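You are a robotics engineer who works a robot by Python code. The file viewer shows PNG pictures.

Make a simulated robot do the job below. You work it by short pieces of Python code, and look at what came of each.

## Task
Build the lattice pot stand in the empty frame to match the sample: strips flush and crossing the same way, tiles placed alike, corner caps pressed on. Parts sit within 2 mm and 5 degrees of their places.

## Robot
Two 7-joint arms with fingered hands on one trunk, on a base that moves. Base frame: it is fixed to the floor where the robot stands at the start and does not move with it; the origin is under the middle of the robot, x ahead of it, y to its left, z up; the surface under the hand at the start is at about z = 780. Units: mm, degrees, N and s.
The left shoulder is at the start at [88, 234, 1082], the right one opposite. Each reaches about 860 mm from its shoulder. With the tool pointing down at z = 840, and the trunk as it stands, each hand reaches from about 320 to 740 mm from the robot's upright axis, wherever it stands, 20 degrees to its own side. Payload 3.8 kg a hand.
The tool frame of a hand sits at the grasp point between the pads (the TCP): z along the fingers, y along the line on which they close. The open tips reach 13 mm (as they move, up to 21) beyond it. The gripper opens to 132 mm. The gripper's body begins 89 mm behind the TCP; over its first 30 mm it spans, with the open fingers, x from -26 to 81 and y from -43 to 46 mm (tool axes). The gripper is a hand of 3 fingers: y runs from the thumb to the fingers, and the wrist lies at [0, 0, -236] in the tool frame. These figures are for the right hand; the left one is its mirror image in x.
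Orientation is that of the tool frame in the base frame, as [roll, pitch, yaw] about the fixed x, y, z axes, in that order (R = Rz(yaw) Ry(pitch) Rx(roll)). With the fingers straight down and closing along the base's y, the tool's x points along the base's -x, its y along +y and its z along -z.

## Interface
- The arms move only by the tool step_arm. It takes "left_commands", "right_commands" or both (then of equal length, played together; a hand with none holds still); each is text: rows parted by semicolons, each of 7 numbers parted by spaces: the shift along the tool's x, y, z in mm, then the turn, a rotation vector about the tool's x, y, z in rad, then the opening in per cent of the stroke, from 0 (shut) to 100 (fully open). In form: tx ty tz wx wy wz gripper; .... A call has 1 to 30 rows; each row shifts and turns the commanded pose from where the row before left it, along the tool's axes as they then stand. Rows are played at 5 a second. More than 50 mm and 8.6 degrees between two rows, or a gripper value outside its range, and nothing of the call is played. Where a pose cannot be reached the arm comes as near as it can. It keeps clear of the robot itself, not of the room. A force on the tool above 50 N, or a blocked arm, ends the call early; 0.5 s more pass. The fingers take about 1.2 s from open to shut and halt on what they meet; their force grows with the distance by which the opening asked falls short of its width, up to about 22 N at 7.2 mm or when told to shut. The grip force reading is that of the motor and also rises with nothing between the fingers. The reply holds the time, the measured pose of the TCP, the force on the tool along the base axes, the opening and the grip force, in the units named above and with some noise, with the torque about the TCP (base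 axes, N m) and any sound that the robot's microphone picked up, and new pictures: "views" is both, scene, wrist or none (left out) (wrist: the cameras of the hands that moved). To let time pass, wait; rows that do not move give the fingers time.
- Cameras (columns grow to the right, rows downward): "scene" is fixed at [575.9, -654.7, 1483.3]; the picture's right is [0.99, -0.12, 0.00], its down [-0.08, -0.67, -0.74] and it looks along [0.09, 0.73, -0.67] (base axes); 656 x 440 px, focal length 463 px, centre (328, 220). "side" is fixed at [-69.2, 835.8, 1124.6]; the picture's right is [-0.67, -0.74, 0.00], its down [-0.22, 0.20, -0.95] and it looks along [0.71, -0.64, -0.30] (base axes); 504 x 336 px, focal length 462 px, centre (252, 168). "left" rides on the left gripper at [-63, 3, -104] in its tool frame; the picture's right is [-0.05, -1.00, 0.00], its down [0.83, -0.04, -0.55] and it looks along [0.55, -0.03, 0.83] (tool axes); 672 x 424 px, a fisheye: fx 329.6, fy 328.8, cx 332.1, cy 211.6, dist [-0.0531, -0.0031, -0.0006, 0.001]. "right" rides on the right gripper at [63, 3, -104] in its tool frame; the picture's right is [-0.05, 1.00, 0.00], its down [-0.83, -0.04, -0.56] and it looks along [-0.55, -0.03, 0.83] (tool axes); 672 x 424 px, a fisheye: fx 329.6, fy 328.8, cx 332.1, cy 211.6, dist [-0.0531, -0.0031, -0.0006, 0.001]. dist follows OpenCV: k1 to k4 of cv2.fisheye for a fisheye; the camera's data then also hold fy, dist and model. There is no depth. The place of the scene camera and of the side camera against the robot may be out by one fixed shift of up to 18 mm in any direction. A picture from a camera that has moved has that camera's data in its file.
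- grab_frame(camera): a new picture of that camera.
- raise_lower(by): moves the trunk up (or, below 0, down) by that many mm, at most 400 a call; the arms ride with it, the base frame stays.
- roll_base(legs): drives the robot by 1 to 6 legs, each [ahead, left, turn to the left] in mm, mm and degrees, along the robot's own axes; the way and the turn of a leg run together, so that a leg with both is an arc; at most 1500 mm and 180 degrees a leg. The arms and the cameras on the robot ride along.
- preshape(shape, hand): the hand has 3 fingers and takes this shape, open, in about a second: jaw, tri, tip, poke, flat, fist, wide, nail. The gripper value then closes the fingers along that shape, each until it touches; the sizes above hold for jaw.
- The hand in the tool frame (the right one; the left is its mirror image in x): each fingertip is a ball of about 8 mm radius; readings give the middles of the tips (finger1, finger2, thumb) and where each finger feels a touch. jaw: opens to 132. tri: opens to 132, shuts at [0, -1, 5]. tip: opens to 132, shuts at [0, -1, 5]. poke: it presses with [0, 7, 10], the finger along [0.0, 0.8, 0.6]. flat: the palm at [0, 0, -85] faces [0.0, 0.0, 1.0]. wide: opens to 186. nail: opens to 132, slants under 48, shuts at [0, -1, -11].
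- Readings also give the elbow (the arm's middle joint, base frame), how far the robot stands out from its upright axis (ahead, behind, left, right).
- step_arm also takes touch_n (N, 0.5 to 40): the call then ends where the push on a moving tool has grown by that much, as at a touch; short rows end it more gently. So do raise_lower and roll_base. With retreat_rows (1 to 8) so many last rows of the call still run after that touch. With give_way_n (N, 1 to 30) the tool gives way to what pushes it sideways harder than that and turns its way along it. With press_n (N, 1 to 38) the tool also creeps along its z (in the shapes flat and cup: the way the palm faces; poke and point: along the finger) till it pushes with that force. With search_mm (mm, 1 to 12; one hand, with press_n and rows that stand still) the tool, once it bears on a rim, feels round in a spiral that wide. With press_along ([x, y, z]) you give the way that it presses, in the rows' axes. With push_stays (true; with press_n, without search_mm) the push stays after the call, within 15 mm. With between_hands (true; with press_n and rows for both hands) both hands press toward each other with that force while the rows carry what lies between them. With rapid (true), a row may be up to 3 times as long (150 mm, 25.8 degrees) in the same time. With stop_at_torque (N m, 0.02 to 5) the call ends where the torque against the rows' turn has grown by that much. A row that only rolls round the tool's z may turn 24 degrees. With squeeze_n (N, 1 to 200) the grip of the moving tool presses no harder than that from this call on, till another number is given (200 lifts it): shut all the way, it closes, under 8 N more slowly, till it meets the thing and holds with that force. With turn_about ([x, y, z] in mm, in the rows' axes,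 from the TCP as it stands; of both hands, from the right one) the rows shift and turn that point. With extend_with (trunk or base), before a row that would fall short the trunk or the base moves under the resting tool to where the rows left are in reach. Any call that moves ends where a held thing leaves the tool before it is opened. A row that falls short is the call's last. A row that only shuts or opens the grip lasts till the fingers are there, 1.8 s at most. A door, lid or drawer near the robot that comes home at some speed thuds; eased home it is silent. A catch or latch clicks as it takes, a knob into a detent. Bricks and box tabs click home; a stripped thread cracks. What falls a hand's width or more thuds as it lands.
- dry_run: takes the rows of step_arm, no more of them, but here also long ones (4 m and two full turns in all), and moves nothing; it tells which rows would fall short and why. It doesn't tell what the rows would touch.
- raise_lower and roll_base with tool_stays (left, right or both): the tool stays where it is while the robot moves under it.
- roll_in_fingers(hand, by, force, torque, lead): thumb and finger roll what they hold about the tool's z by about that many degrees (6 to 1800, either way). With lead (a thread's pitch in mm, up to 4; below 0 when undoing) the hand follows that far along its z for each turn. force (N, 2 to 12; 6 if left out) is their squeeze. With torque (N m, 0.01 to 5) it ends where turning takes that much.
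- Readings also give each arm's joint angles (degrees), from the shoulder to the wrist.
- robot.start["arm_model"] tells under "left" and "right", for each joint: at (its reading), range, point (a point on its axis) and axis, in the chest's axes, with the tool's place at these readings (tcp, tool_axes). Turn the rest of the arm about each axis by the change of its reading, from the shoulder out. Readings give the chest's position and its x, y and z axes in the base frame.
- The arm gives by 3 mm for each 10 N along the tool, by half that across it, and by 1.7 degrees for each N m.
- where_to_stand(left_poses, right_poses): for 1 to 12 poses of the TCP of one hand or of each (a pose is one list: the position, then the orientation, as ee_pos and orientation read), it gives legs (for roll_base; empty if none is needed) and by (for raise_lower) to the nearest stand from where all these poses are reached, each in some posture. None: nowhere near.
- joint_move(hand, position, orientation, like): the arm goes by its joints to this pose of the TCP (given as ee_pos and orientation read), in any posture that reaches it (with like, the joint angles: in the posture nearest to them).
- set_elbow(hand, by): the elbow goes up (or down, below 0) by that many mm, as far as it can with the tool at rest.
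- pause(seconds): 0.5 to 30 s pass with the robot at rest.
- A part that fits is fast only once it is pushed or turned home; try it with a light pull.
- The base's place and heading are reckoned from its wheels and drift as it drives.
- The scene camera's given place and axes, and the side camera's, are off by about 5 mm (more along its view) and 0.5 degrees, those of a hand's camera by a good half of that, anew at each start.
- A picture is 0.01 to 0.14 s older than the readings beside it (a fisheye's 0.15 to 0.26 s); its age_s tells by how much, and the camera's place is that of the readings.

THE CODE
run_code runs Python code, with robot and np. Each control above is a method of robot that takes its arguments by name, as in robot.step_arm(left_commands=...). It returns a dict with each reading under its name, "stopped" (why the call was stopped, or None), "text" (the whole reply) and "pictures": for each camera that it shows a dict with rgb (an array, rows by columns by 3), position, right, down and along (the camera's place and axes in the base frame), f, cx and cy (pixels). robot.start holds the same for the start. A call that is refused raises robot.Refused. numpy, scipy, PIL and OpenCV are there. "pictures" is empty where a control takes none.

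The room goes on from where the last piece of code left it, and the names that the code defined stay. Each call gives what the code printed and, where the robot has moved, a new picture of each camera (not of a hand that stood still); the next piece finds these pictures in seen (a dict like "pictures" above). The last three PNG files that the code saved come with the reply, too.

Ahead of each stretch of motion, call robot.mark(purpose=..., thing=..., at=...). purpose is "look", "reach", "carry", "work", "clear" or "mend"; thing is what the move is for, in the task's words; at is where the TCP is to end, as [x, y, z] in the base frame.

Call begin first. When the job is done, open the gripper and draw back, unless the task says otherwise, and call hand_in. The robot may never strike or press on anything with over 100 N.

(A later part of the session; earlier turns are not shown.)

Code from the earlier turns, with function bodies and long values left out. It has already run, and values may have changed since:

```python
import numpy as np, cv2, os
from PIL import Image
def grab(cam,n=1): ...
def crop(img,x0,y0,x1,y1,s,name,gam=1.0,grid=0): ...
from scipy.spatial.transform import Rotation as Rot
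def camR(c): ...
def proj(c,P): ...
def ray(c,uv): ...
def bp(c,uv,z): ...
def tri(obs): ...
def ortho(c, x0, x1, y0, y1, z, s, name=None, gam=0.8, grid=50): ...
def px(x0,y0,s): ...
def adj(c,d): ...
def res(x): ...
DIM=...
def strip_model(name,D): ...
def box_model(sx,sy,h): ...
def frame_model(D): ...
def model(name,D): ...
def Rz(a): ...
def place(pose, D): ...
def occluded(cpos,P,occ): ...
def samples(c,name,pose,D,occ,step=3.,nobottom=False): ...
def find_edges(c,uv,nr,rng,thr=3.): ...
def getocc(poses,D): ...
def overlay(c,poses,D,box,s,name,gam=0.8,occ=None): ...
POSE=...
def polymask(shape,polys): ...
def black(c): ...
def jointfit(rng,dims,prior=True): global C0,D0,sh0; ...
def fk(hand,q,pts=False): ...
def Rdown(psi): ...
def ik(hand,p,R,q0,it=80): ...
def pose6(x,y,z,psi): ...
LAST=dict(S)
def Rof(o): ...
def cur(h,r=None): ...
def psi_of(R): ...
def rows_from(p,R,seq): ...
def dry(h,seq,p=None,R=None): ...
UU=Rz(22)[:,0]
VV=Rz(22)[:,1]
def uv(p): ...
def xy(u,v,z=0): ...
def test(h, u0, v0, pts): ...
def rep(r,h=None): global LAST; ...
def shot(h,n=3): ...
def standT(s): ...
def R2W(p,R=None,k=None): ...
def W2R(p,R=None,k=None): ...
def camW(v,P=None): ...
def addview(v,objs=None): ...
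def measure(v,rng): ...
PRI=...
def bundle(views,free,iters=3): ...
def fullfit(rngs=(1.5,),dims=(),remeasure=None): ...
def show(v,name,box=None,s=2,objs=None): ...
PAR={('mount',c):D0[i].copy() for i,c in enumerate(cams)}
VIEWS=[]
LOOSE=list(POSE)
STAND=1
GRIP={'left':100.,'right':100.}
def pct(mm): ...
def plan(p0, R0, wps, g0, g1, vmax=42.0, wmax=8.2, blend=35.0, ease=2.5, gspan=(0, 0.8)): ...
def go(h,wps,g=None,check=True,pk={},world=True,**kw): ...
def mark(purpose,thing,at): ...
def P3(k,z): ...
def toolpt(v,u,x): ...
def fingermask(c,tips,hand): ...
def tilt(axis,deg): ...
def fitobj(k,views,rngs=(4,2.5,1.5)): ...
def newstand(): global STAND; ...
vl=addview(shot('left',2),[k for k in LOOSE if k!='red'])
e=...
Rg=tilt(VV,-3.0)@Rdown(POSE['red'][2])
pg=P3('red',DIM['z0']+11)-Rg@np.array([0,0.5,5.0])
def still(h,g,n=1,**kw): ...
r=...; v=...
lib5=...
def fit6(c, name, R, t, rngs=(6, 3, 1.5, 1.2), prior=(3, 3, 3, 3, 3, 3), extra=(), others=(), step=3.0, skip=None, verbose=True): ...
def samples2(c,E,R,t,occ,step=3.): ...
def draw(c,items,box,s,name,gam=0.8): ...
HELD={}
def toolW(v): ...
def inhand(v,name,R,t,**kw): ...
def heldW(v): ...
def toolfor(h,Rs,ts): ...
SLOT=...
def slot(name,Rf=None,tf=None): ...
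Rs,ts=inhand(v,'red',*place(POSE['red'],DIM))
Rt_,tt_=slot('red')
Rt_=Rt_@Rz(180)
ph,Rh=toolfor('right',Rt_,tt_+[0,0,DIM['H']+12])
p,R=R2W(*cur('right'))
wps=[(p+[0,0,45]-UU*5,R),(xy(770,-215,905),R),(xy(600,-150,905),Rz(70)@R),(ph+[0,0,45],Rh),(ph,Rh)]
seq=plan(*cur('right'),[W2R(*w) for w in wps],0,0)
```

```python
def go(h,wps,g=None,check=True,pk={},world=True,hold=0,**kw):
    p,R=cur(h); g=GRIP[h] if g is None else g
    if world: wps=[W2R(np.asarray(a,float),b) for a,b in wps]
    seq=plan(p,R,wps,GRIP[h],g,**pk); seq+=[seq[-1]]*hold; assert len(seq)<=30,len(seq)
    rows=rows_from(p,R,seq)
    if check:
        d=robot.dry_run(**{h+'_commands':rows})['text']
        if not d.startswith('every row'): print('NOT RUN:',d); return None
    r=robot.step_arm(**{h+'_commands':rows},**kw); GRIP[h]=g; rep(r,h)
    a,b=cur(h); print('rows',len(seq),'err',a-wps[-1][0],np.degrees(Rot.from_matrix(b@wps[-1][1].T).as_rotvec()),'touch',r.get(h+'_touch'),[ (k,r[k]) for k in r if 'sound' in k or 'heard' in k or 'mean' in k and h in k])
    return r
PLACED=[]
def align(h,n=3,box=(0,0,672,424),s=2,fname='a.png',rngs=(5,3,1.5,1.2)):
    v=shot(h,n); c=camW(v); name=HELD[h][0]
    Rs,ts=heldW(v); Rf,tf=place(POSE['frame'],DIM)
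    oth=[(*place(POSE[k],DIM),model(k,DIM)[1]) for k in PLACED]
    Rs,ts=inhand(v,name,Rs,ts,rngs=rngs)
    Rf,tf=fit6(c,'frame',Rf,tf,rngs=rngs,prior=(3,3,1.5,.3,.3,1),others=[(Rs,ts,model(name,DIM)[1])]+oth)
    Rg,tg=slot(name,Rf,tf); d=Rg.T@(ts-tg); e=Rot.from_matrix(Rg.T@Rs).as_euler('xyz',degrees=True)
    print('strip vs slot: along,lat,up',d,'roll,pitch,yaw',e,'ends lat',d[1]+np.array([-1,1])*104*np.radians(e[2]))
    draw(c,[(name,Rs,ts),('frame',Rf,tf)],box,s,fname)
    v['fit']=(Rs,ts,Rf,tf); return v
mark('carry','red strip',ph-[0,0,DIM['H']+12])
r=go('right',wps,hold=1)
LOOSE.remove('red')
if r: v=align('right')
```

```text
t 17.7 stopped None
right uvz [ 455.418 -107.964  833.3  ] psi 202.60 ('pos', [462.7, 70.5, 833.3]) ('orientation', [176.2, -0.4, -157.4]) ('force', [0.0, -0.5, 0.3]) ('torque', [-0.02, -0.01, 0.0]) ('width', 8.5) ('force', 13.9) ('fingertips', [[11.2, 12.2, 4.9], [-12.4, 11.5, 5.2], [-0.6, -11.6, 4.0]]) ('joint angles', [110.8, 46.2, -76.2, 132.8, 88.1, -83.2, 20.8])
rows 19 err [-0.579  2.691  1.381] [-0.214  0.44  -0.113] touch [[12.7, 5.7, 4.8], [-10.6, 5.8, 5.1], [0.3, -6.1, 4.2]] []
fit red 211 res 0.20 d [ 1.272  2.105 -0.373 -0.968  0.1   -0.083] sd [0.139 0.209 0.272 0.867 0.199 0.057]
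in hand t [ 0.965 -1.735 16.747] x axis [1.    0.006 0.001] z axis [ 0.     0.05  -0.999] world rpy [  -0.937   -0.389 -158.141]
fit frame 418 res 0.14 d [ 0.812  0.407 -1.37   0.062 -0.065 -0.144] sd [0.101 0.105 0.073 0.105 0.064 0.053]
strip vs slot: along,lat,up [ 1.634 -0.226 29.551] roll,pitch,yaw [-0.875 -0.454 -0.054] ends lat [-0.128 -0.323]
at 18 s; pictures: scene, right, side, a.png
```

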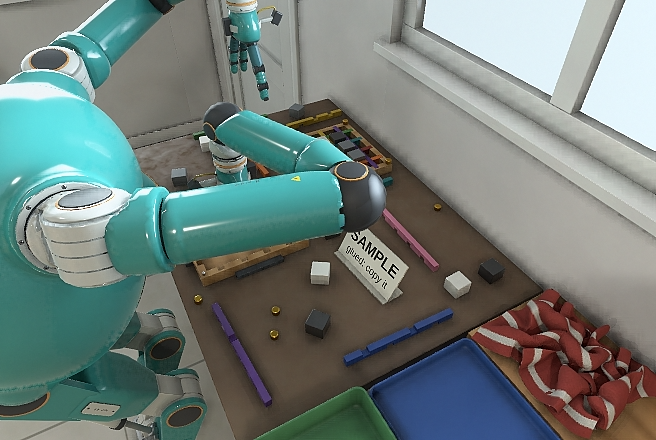

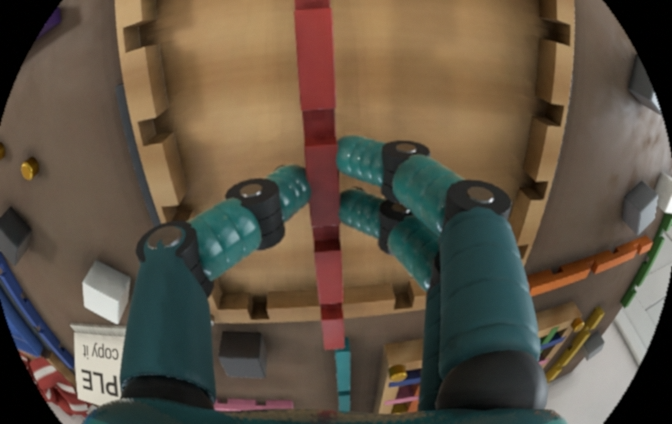

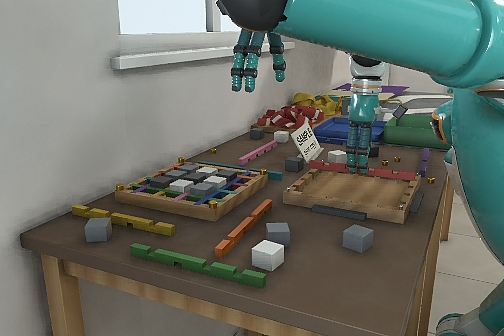

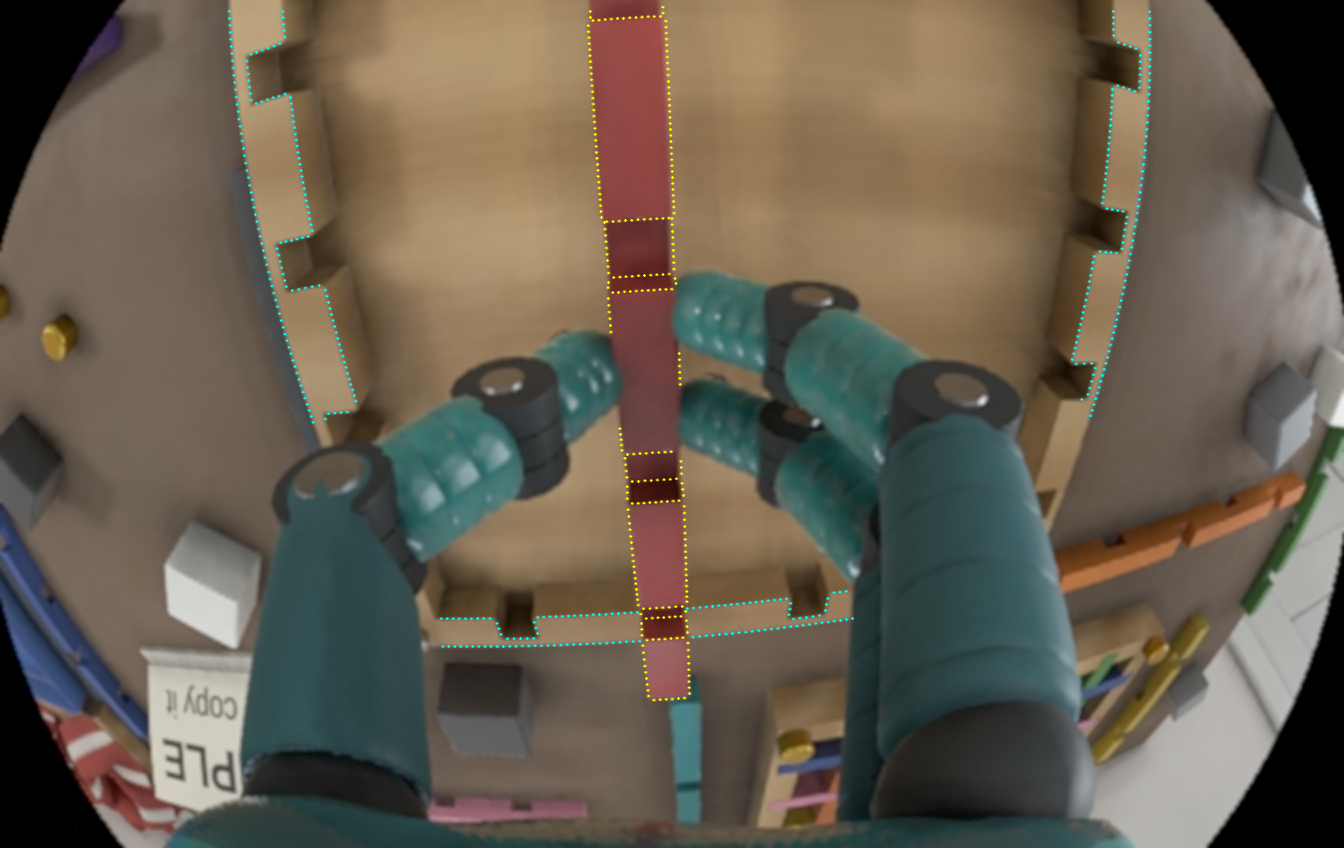

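```python
for w in VIEWS+[v]:
    if 'tp' in w: print(w['cam'],w['tR'].T@(w['position']-w['tp']),Rot.from_matrix(w['tR'].T@camR(w).T).as_euler('xyz',degrees=True))
for i in range(3):
    g=robot.grab_frame(camera='right'); print(g['pictures']['right']['position'],g['pictures']['right']['along'],g['pictures']['right']['age_s'])
print(g.keys(),g['text'])
print(r['text'])
print(seen['right']['position'])
```

```text
left [ -62.107    4.434 -103.392] [-33.742   0.058 -93.031]
right [  62.297    2.453 -104.691] [-33.762   0.031  93.059]
right [  62.757    4.389 -104.088] [-33.636  -0.029  92.995]
right [  61.737    3.253 -104.181] [-33.758   0.087  93.084]
right [  62.662    3.463 -105.285] [-33.711   0.059  92.966]
left [ -63.032    5.895 -105.39 ] [-33.661   0.073 -92.969]
right [  63.137    1.869 -103.566] [-33.675  -0.019  92.976]
[407.   41.9 937.2] [ 0.496  0.235 -0.836] 0.161
[407.   41.9 937.2] [ 0.496  0.235 -0.836] 0.161
[407.   41.9 937.2] [ 0.496  0.235 -0.836] 0.161
dict_keys(['stopped', 'text', 'taken', 'pictures']) taken
t: 17.7
left_ee_pos: [505.4, 304.5, 1025.6]
left_orientation: [179.9, 0.0, -157.6]
left_wrist_force: [-1.1, -0.1, 0.0]
left_wrist_torque: [0.01, 0.01, -0.01]
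left_grip_width: 131.9
left_grasp_force: 0.1
left_shape: jaw
left_fingertips: [[-12.4, 74.2, 5.0], [11.5, 74.6, 4.8], [-0.9, -74.7, 4.3]]
left_joint angles: [115.8, 70.0, -53.5, 109.7, -70.2, 109.4, -18.4]
left_elbow: [301.9, 499.6, 1152.4]
right_ee_pos: [462.7, 70.5, 833.3]
right_orientation: [176.2, -0.4, -157.4]
right_wrist_force: [0.0, -0.5, 0.3]
right_wrist_torque: [-0.02, -0.01, 0.0]
right_grip_width: 8.5
right_grasp_force: 13.9
right_shape: jaw
right_fingertips: [[11.2, 12.2, 4.9], [-12.4, 11.5, 5.2], [-0.6, -11.6, 4.0]]
right_touch: [[12.7, 5.7, 4.8], [-10.6, 5.8, 5.1], [0.3, -6.1, 4.2]]
right_joint angles: [110.8, 46.2, -76.2, 132.8, 88.1, -83.2, 20.8]
right_elbow: [652.0, -180.0, 1085.0]
right joints allow a turn about the tool's z of: [150.0, -190.0]
trunk travel left (down, up): [-375.0, 107.0]
robot x, y, heading: [157.3, -32.2, 22.3]
stands out: [534.0, 280.0, 504.0, 390.0]
chest position: [197.5, -13.3, 1073.2]
chest axes: [[0.8256, 0.3381, -0.4517], [-0.3789, 0.9254, 0.0], [0.418, 0.1712, 0.8922]]
[407.   41.9 937.2]
at 18 s; pictures: none, as the robot has not moved
```

```python
NOM={'right':(np.array([62.6,3.1,-104.3]),Rot.from_euler('xyz',[-33.7,0.03,93.02],degrees=True).as_matrix()),
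     'left':(np.array([-62.6,3.3,-104.3]),Rot.from_euler('xyz',[-33.7,0.03,-93.02],degrees=True).as_matrix())}
def toolfromcam(h,p):
    U,_,Vt=np.linalg.svd(camR(p).T); Rc=U@Vt; R=Rc@NOM[h][1].T; return np.array(p['position'])-R@NOM[h][0],R
def cur(h,r=None):
    if r is not None: return np.array(r[h+'_ee_pos'],float),Rof(r[h+'_orientation'])
    return toolfromcam(h,robot.grab_frame(camera=h)['pictures'][h])
def shot(h,n=3):
    acc=0
    for i in range(n):
        p=robot.grab_frame(camera=h)['pictures'][h]; acc=acc+p['rgb'].astype(np.float32)
    q=dict(p); q['f32']=acc/n; q['rgb']=np.clip(acc/n+.5,0,255).astype(np.uint8); q['cam']=h; q['stand']=STAND
    if h in NOM:
        q['tp'],q['tR']=toolfromcam(h,p); q['tips']=np.array(LAST[h+'_fingertips'])
        q['mask']=black(q)|fingermask(q,q['tips'],h)
    return q
def rep(r,h=None):
    global LAST
    LAST={**LAST,**{k:v for k,v in r.items() if k not in('pictures',)}}
    print('t',r.get('t'),'stopped',r['stopped'])
    for hh in ([h] if h else ['left','right']):
        print(' ',hh,'F',r.get(hh+'_wrist_force'),'mean',r.get(hh+'_mean force'),'T',r.get(hh+'_wrist_torque'),'w',r.get(hh+'_grip_width'),'gf',r.get(hh+'_grasp_force'),'touch',r.get(hh+'_touch'),'q',r.get(hh+'_joint angles'))
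    ex=[l for l in r['text'].split('\n') if not l.startswith(('t:','left_','right_','trunk travel','robot x','stands out','chest','stopped in')) and 'joints allow' not in l]
    if ex: print('  >>',ex)
    return r
def go(h,wps,g=None,check=True,pk={},world=True,hold=0,**kw):
    p,R=cur(h); g=GRIP[h] if g is None else g
    if world: wps=[W2R(np.asarray(a,float),b) for a,b in wps]
    seq=plan(p,R,wps,GRIP[h],g,**pk); seq+=[seq[-1]]*hold; assert len(seq)<=30,len(seq)
    rows=rows_from(p,R,seq)
    if check:
        d=robot.dry_run(**{h+'_commands':rows})['text']
        if not d.startswith('every row'): print('NOT RUN:',d); return None
    r=robot.step_arm(**{h+'_commands':rows},**kw); GRIP[h]=g; rep(r,h)
    a,b=cur(h); aw,bw=R2W(a,b); print('  rows',len(seq),'uvz',np.r_[uv(aw),aw[2]].round(1),'psi %.1f'%psi_of(bw),'err',(a-wps[-1][0]).round(2),np.degrees(Rot.from_matrix(b@wps[-1][1].T).as_rotvec()).round(2))
    return r
def still(h,g,n=1,**kw):
    r=robot.step_arm(**{h+'_commands':'; '.join(['0 0 0 0 0 0 %.2f'%g]*n)},**kw); GRIP[h]=g; rep(r,h); return r
v['tp'],v['tR']=toolfromcam('right',v)
Rs,ts,Rf,tf=v['fit']; p,Rt=toolW(v); HELD['right']=('red',Rt.T@Rs,Rt.T@(ts-p)); print(HELD['right'][2])
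def target(v,up,h=None):
    h=v['cam']; Rs,ts,Rf,tf=v['fit']; Rg,tg=slot(HELD[h][0],Rf,tf); return toolfor(h,Rg,tg+Rf[:,2]*up)
r=go('right',[target(v,DIM['H']+2.5)],pk=dict(vmax=6,ease=1.5),hold=2,check=False)
v=align('right',box=(100,0,580,380),s=3)
```

```text
[ 0.372 -0.451 15.986]
t 18.7 stopped None
  right F [0.5, -0.5, 0.8] mean [0.34, -0.27, 0.03] T [-0.02, 0.01, 0.0] w 8.5 gf 14.2 touch [[12.6, 5.8, 4.3], [-10.6, 4.9, 5.3], [-0.1, -6.6, 4.4]] q [110.2, 45.2, -77.8, 132.3, 85.7, -83.4, 21.2]
  rows 5 uvz [ 459.1 -110.9  822.8] psi 202.2 err [ 1.72 -0.04  2.26] [ 0.16 -0.34 -0.12]
fit red 226 res 0.20 d [-0.024 -0.012 -0.075 -0.104  0.005  0.01 ] sd [0.138 0.209 0.273 0.858 0.189 0.054]
in hand t [ 0.348 -0.444 16.061] x axis [1.    0.007 0.001] z axis [ 0.001  0.047 -0.999] world rpy [  -0.189    0.443 -158.199]
fit frame 427 res 0.13 d [ 1.308  0.117  1.179  0.02  -0.084 -0.161] sd [0.098 0.11  0.064 0.096 0.06  0.051]
strip vs slot: along,lat,up [-1.22   0.399 17.246] roll,pitch,yaw [-0.169  0.359 -0.095] ends lat [0.571 0.226]
at 19 s; pictures: scene, right, side, a.png
```

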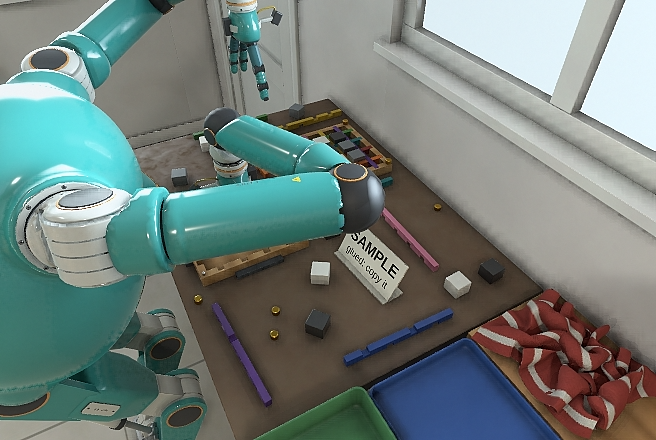

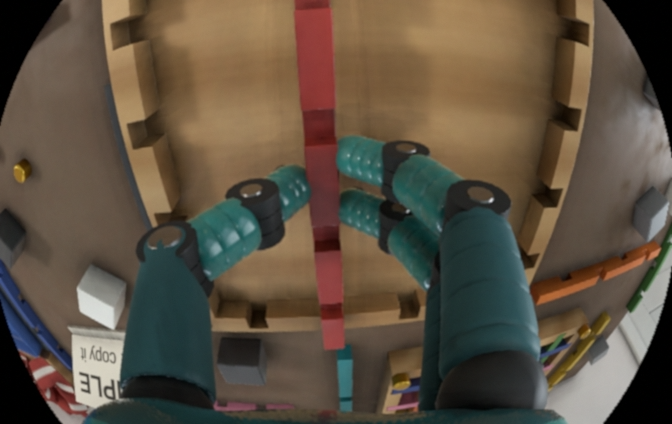

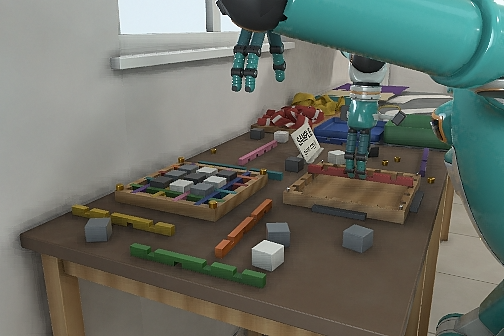

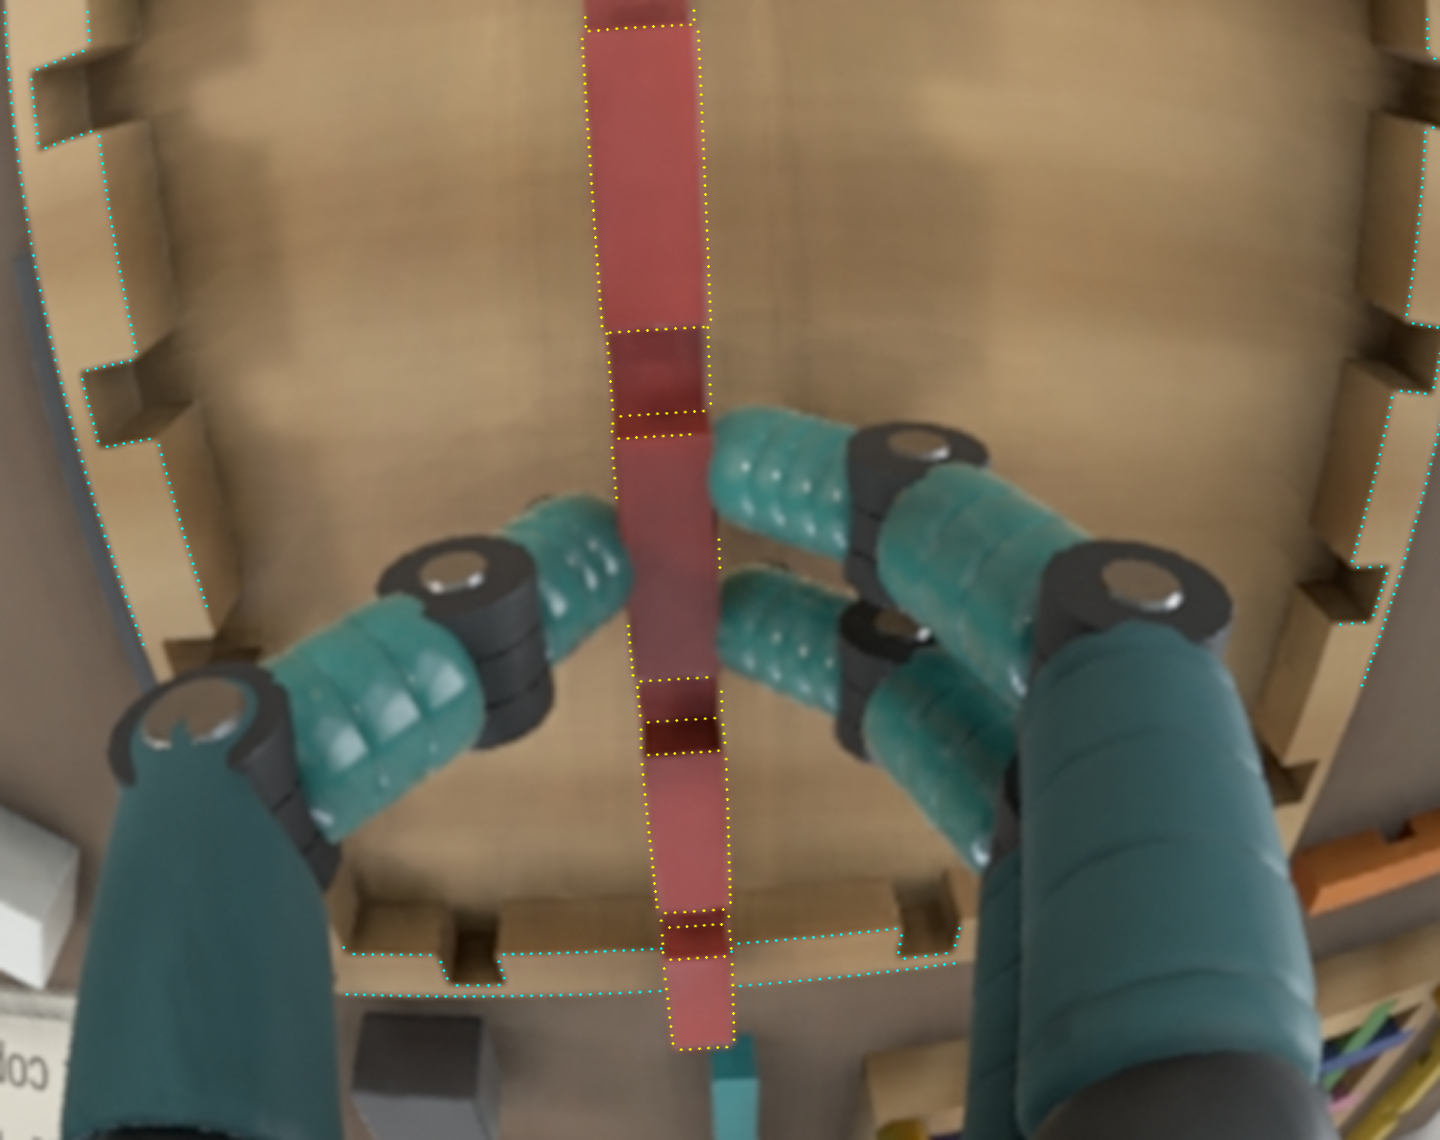

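```python
print(r['right_ee_pos'],r['right_orientation'],v['tp'])
r=go('right',[target(v,DIM['H']+1.0)],pk=dict(vmax=6,ease=1.5),hold=3,check=False)
print(r['right_ee_pos'],r['right_orientation'])
v=align('right',box=(100,0,580,380),s=3,fname=None)
```

```text
[464.7, 68.7, 821.5] [177.1, 0.3, -157.5] [465.733  69.716 822.812]
t 19.6 stopped None
  right F [-0.6, 0.2, -0.5] mean [0.0, 0.27, -0.38] T [-0.01, 0.01, -0.02] w 8.5 gf 14.5 touch [[11.9, 6.4, 3.9], [-10.9, 6.1, 5.6], [-0.2, -6.7, 4.1]] q [110.0, 44.9, -77.8, 131.9, 86.3, -83.4, 21.0]
  rows 4 uvz [ 457.3 -109.9  819.1] psi 202.3 err [-0.9   0.19 -2.62] [-0.3   0.3   0.06]
[462.7, 70.3, 820.0] [177.3, -0.3, -157.4]
fit red 227 res 0.21 d [ 0.028  0.077  0.047  0.214  0.043 -0.131] sd [0.149 0.213 0.288 0.873 0.197 0.057]
in hand t [ 0.377 -0.518 16.01 ] x axis [1.    0.009 0.002] z axis [ 0.002  0.051 -0.999] world rpy [   0.354   -0.261 -158.178]
fit frame 430 res 0.13 d [ 0.916  0.13  -1.457 -0.086 -0.01  -0.027] sd [0.097 0.112 0.063 0.097 0.058 0.05 ]
strip vs slot: along,lat,up [ 0.592 -0.34  16.16 ] roll,pitch,yaw [ 0.268 -0.272 -0.207] ends lat [ 0.035 -0.716]
at 20 s; pictures: scene, side
```

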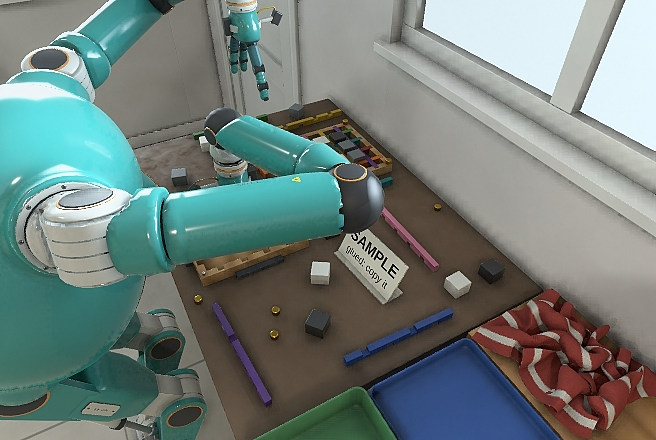

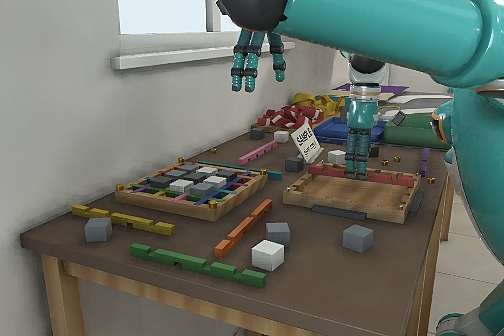

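```python
def nudge(v,along=0,lat=0,up=0,rpy=(0,0,0),n=1,pre=None):
    # rows that move the held strip in its slot's axes, from wherever the commanded pose is
    h=v['cam']; Rs,ts,Rf,tf=v['fit']; Rg,tg=slot(HELD[h][0],Rf,tf); p,R=toolW(v)
    dR=Rg@Rot.from_euler('xyz',rpy,degrees=True).as_matrix()@Rg.T
    p1=ts+dR@(p-ts)+Rg@np.array([along,lat,0]); R1=dR@R
    seq=[(p1,R1,GRIP[h])]+[(p1+Rg[:,2]*up*(i+1)/n,R1,GRIP[h]) for i in range(n)]
    return rows_from(p,R,seq)
mark('work','red strip',target(v,0)[0])
r=robot.step_arm(right_commands=nudge(v,-0.4,0.25,-17,(0,0,0.12),n=12),touch_n=4); rep(r,'right')
v=align('right',box=(100,0,580,380),s=3) if False else shot('right',3)
print(v['tp'],r['right_ee_pos'])
```

```text
t 22.7 stopped None
  right F [0.5, 0.2, 1.8] mean None T [0.04, -0.01, 0.01] w 8.6 gf 13.7 touch [[12.4, 5.2, 4.3], [-10.8, 5.7, 5.2], [0.2, -5.9, 4.0]] q [108.2, 44.3, -79.4, 131.6, 83.3, -82.7, 21.0]
[465.135  68.86  804.277] [463.5, 70.8, 803.3]
at 23 s; pictures: scene, right, side
```

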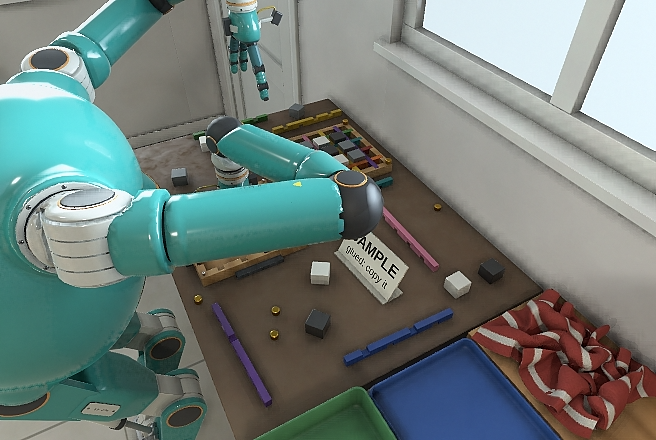

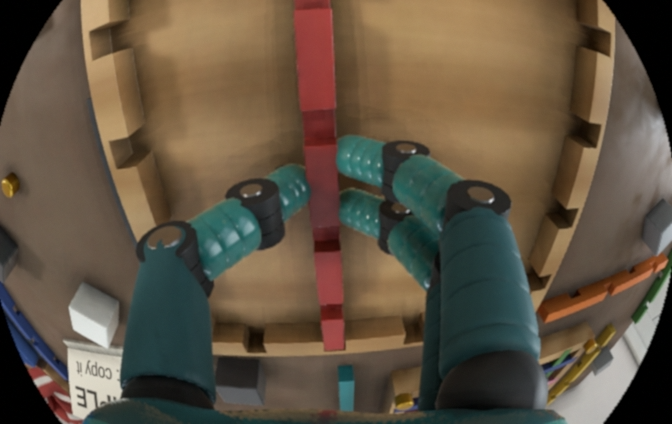

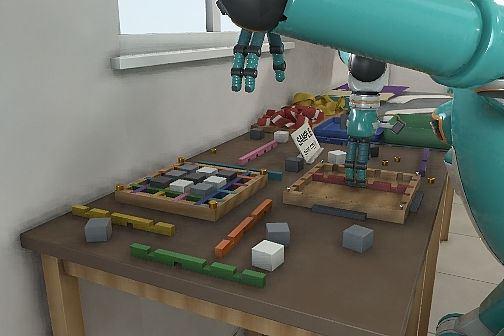

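```python
v=align('right',box=(220,280,440,380),s=6)
crop(v['f32'],300,300,370,365,14,'b.png',0.8)
crop(v['f32'],70,0,170,180,6,'c.png',0.8)
```

```text
fit red 251 res 0.24 d [-0.158 -0.055  0.064 -0.656  0.183  0.168] sd [0.136 0.177 0.261 0.737 0.216 0.053]
in hand t [ 0.219 -0.462 15.949] x axis [1.    0.006 0.005] z axis [ 0.005  0.04  -0.999] world rpy [  -0.449    0.006 -158.155]
fit frame 452 res 0.13 d [ 2.017 -0.588 -0.168 -0.03  -0.053 -0.207] sd [0.096 0.115 0.055 0.083 0.051 0.049]
strip vs slot: along,lat,up [0.435 0.349 0.153] roll,pitch,yaw [-0.478 -0.047 -0.004] ends lat [0.357 0.341]
at 23 s; pictures: a.png, b.png, c.png
```

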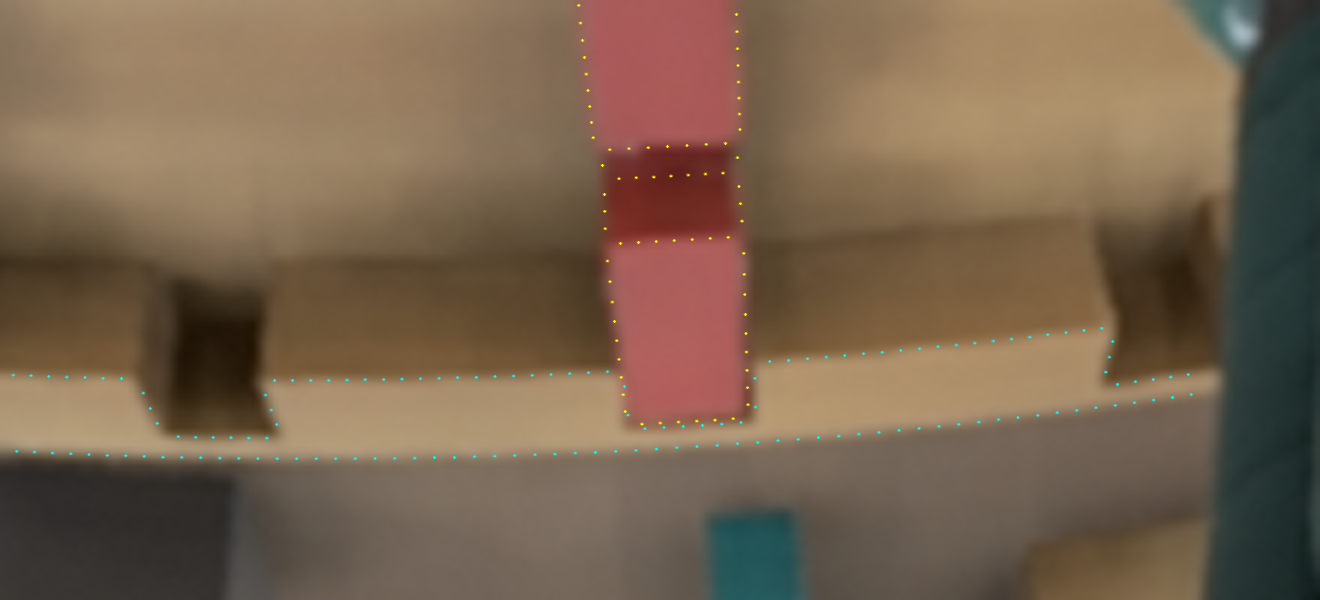

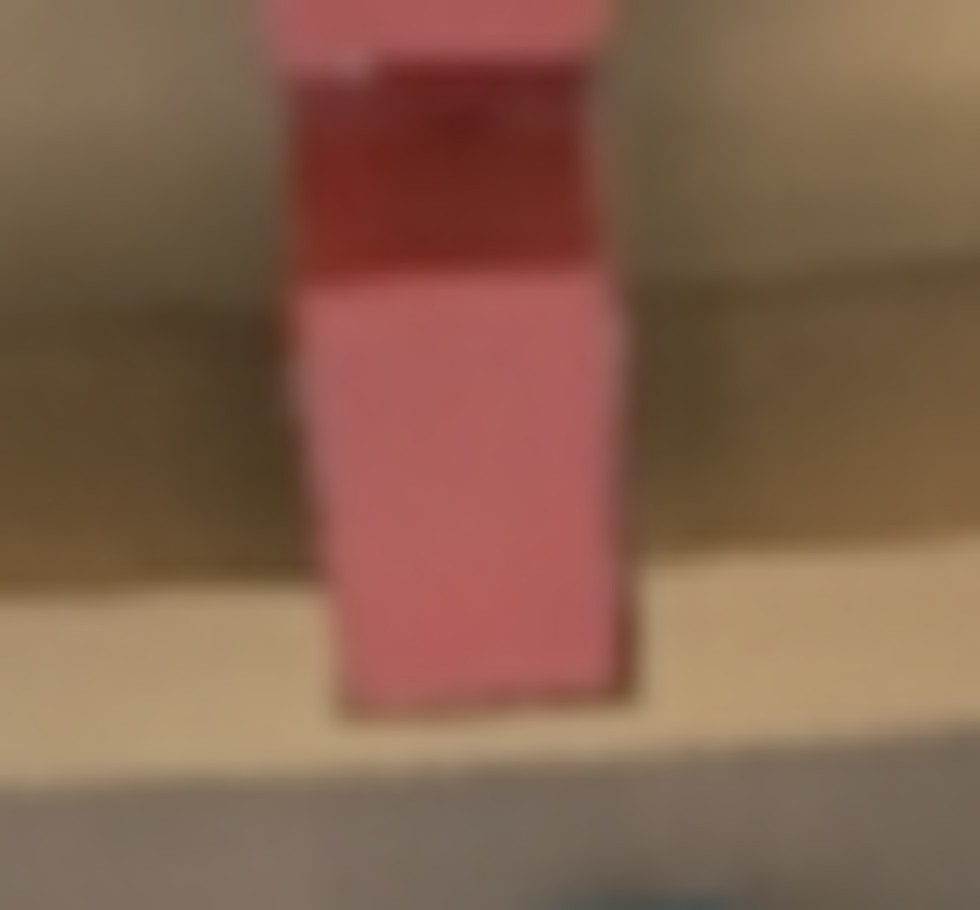

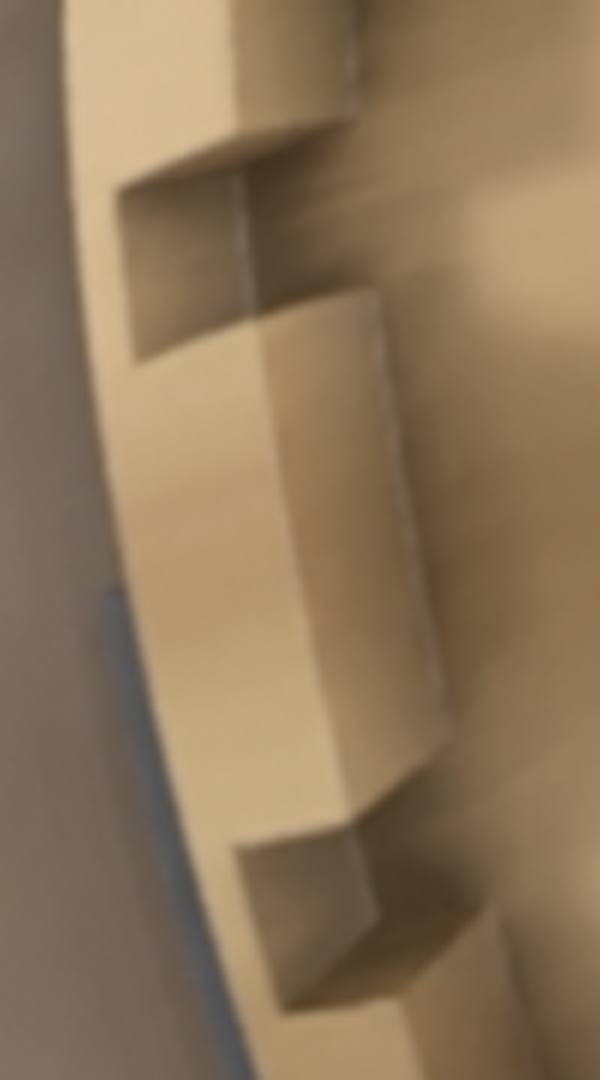

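```python
lib6=r'''
def go2(L,Rr,hold=0,check=True,**kw):
    # each: dict(wps,g,pk,delay)
    st={};seqs={}
    for h,a in(('left',L),('right',Rr)):
        p,R=cur(h); st[h]=(p,R); g=a.get('g',GRIP[h]); g0=a.get('g0',GRIP[h])
        wps=[W2R(np.asarray(x,float),y) for x,y in a['wps']]
        seqs[h]=[(p,R,g0)]*a.get('delay',0)+plan(p,R,wps,g0,g,**a.get('pk',{}))
    n=max(len(s) for s in seqs.values())+hold; assert n<=30,n
    cmd={h+'_commands':rows_from(*st[h],s+[s[-1]]*(n-len(s))) for h,s in seqs.items()}
    if check:
        d=robot.dry_run(**cmd)['text']
        if not d.startswith('every row'): print('NOT RUN:',d); return None
    r=robot.step_arm(**cmd,**kw); rep(r); print('  rows',{h:len(s) for h,s in seqs.items()})
    for h in seqs: GRIP[h]=seqs[h][-1][2]
    return r
def setplaced(k):
    R,t=slot(k); POSE['_'+k]=POSE[k]; POSE[k]=np.array([t[0],t[1],psi_of(R),DIM['fh']-DIM['H']]); del POSE['_'+k]
    if k in LOOSE: LOOSE.remove(k)
    PLACED.append(k)
    for w in VIEWS:
        w['objs']=[o for o in w['objs'] if o!=k]
        if 'M' in w: w['M']=[m for m in w['M'] if m[0]!=k]
def grasp_pose(k,s,flip,up=0,depth=10.6,R=None,t=None):
    if R is None: R,t=place(POSE[k],DIM)
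    Rg=Rdown(psi_of(R)+(180 if flip else 0))
    return t+R[:,0]*s+np.array([0,0,depth+4.8+up]),Rg
def look(h,k,box=(100,0,580,400),s=2.5,fname='a.png',n=2,prior=(4,4,1.5,.05,.05,2),rngs=(7,4,2,1.3)):
    v=shot(h,n); c=camW(v); R,t=place(POSE[k],DIM)
    oth=[(*place(POSE[o],DIM),model(o,DIM)[1]) for o in LOOSE if o!=k]
    R,t=fit6(c,k,R,t,rngs=rngs,prior=prior,others=oth); v['obj']=(R,t)
    draw(c,[(k,R,t)]+[(o,*place(POSE[o],DIM)) for o in LOOSE if o!=k],box,s,fname); return v
'''
exec(lib6)
# the frame as the close views place it
print(POSE['frame'],PAR['stand',STAND])
setplaced('red')
p,R=R2W(*cur('right'))
pb,Rb=grasp_pose('blue',3,True,up=35); py,Ry=grasp_pose('yellow',-51,True,up=40)
print(dry('left',[(*W2R(py+[0,0,60],Ry),25),(*W2R(py-[0,0,40],Ry),25),(*W2R(xy(600,60,890),Rdown(250)),25),(*W2R(xy(479,-137,850),Rdown(292)),25),(*W2R(xy(479,-137,803),Rdown(292)),25)]))
mark('clear','red strip',p+[0,0,60])
r=still('right',pct(28),1)
mark('reach','yellow strip and blue strip',py-[0,0,40])
r=go2(dict(wps=[(py+[0,0,60],Ry),(py,Ry)],g=pct(28)),dict(wps=[(p+[0,0,70],R),(pb+[0,0,45],Rb),(pb,Rb)]),hold=1)
```

```text
[455.496  91.073  22.056] [ 1.628 -0.434 -0.38 ]
left hand would fall short: row 4, 5 (row 4: the arm would meet the other arm; short by 70.0 mm and 12.0 degrees; the last pose is in reach with the trunk moved by -200.0 mm; with extend_with the robot looks for a place from which the rows are in reach)
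left fingertips at the last pose, as now bent (base frame): [[422.0, 35.0, 798.0], [431.0, 12.0, 798.0], [564.0, 80.0, 799.0]]
t 24.0 stopped None
  right F [-0.5, -0.3, 0.1] mean [-0.21, 0.41, 0.37] T [0.0, 0.0, 0.0] w 28.2 gf 0.0 touch None q [108.2, 44.3, -79.5, 131.6, 83.3, -82.7, 21.0]
t 27.2 stopped None
  left F [-0.9, -0.5, 0.1] mean None T [0.02, 0.02, 0.01] w 27.1 gf 0.0 touch None q [98.6, 69.8, -68.8, 77.5, -88.3, 87.2, -58.5]
  right F [0.6, 0.4, 0.2] mean None T [0.01, 0.03, -0.02] w 28.3 gf 0.0 touch None q [90.8, 94.7, -70.7, 106.5, 96.6, -77.9, -54.7]
  rows {'left': 9, 'right': 14}
at 27 s; pictures: scene, right, left, side
```

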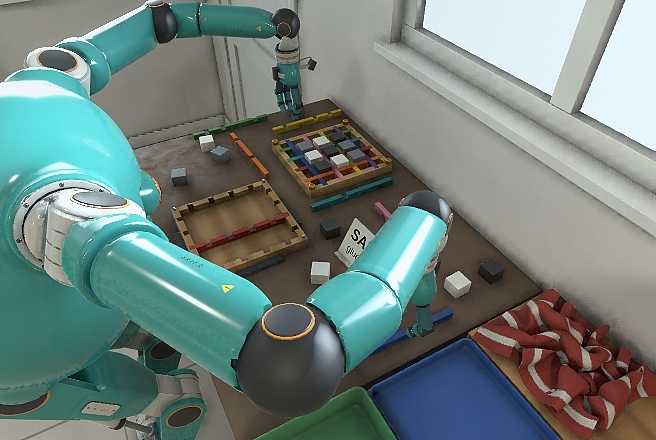

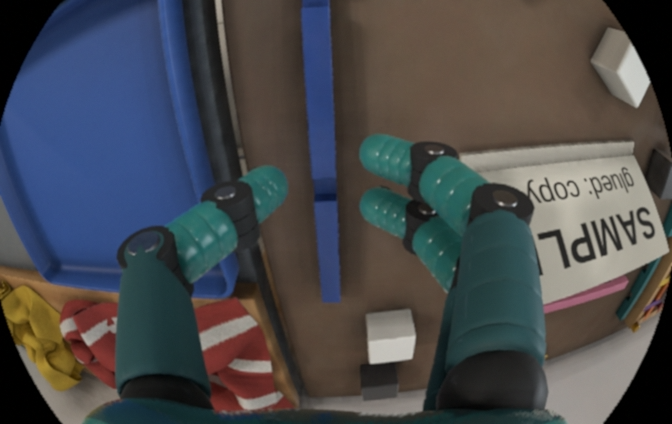

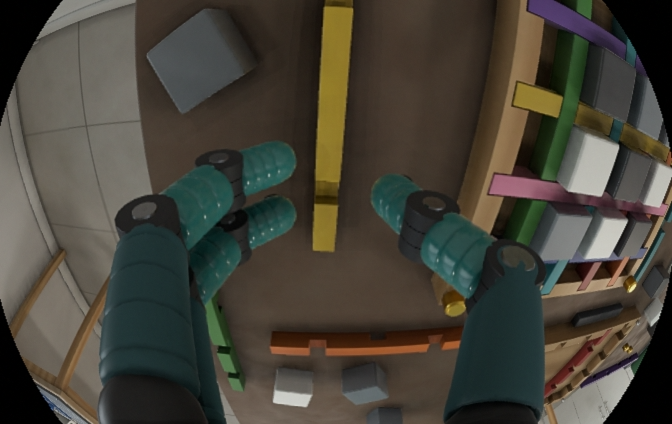

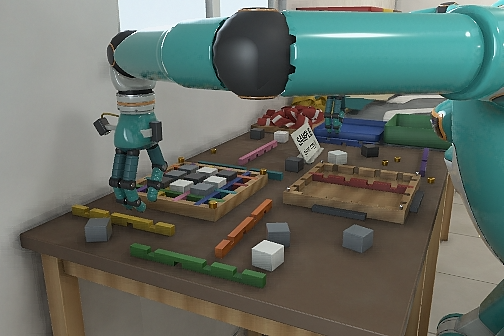

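```python
PRI['jit']=lambda k:np.array([.8,.8,.8,.08,.08,.08])
vl=addview(shot('left',3)); vr=addview(shot('right',3))
for rng in(5,3):
    measure(vl,rng);measure(vr,rng); print(bundle([vl,vr],[('jit',vl['id']),('jit',vr['id'])]))
def fullfit(rngs=(1.5,),dims=(),remeasure=None):
    free=[k for k in PAR if k!=('stand',0)]+[('pose',k) for k in LOOSE]+[('dim',d) for d in dims]
    for rng in rngs:
        for v in (remeasure or VIEWS): measure(v,rng)
        e=bundle(VIEWS,free)
    print('resid px',e)
fullfit((2,1.5),['z0','ts','th','H','fh'])
print({k:round(float(x),2) for k,x in DIM.items()})
for k,x in PAR.items(): print(k,x)
for k in LOOSE: print(k,POSE[k].round(1),uv(POSE[k]).round(1))
def tipsdraw(v,im,s):
    cc=adj(v,PAR['mount',v['cam']])
    for t in v['tips']:
        P=v['tp']+v['tR']@t; u=proj(cc,P); rad=8/np.linalg.norm(P-cc['position'])*329
        cv2.circle(im,tuple(np.round(((u+.5)*s-.5)*8).astype(int)),int(rad*8*s),(255,0,0),1,cv2.LINE_AA,3)
    return im
Image.fromarray(tipsdraw(vl,show(vl,None),2)).save('a.png'); Image.fromarray(tipsdraw(vr,show(vr,None),2)).save('b.png')
crop(vl['f32'],470,0,672,330,4,'c.png',0.7)
```

```text
[1.0, 0.3]
[0.38, 0.24]
resid px [0.1, 0.16, 0.15, 0.18, 0.18, 0.18, 0.25, 0.26, 0.23, 0.17, 0.24, 0.22]
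{'z0': 780.21, 'L': 218.8, 'W': 12.08, 'H': 15.28, 'nw': 13.06, 'p': 48.02, 'ts': 34.25, 'th': 27.08, 'So': 228.36, 'Si': 197.89, 'Ss': 219.93, 'sw': 12.62, 'fh': 23.38, 'cr': 8.0, 'ch': 11.0, 'ps': 213.5, 'pr': 3.0, 'ph': 7.0}
('mount', 'scene') [ -2.291   0.228 -11.184  -0.246  -0.408  -0.298]
('mount', 'side') [-3.537  2.423  1.828  0.079 -0.145  0.077]
('mount', 'left') [ 0.661 -0.805  3.044  0.268  0.142 -0.085]
('mount', 'right') [ 3.718  2.265 -1.188  0.1    0.161 -0.215]
('sh', 0) [-4.299  9.958 -8.121]
('stand', 0) [0. 0. 0.]
('stand', 1) [ 0.277 -0.665 -0.29 ]
('jit', 2) [ 0.345  0.453 -0.698 -0.035  0.012 -0.049]
('jit', 3) [ 0.281 -0.1    0.121  0.003  0.027  0.038]
('jit', 4) [-0.007  0.978 -0.362 -0.003 -0.007  0.069]
('jit', 5) [ 0.294  0.432  0.289 -0.068  0.005 -0.005]
('jit', 6) [-0.362  0.26  -0.033 -0.009 -0.045 -0.014]
('jit', 7) [ 0.438 -0.123  0.26   0.034  0.023 -0.043]
('stand', 2) [ 0.848 -0.871 -0.293]
('jit', 8) [ 0.112 -0.108  0.754  0.043  0.005 -0.013]
('jit', 9) [ 0.256 -0.855 -0.073  0.029  0.015  0.008]
('jit', 10) [-0.448 -0.754  1.445  0.051  0.003 -0.042]
('jit', 11) [ 0.059  0.141 -1.513  0.014  0.011  0.002]
frame [455.2  91.7  22.1] [456.4 -85.5]
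sample [684.3 330.3  22.1] [758.2  49.9]
orange [473.9 372.2 115.7] [578.8 167.5]
purple [ 466.1 -210.3  115.8] [ 353.4 -369.6]
green [423.5 516.8  22.8] [586.3 320.5]
yellow [641.5 520.   22.7] [789.6 241.9]
teal [720.7 180.6  22. ] [ 735.9 -102.5]
pink [809.1  33.7 111.6] [ 762.8 -271.8]
blue [ 743.7 -213.3   20.3] [ 609.7 -476.4]
g1 [309.2 285.6   6.7] [393.6 148.9]
g2 [402.3 369.8  51.7] [511.6 192.2]
g3 [613.7 572.5  52.6] [783.5 301. ]
w1 [363.5 428.8  14. ] [497.7 261.4]
w2 [619.7 -59.3 -10.9] [ 552.4 -287.2]
w3 [ 875.7 -118.2   24.7] [ 767.6 -437.6]
d1 [652.3  63.7  19.5] [ 628.6 -185.3]
d2 [ 603.1 -176.4  -30. ] [ 493.1 -389.4]
d3 [952.9 -91.9  25.4] [ 849.1 -442.2]
at 27 s; pictures: a.png, b.png, c.png
```

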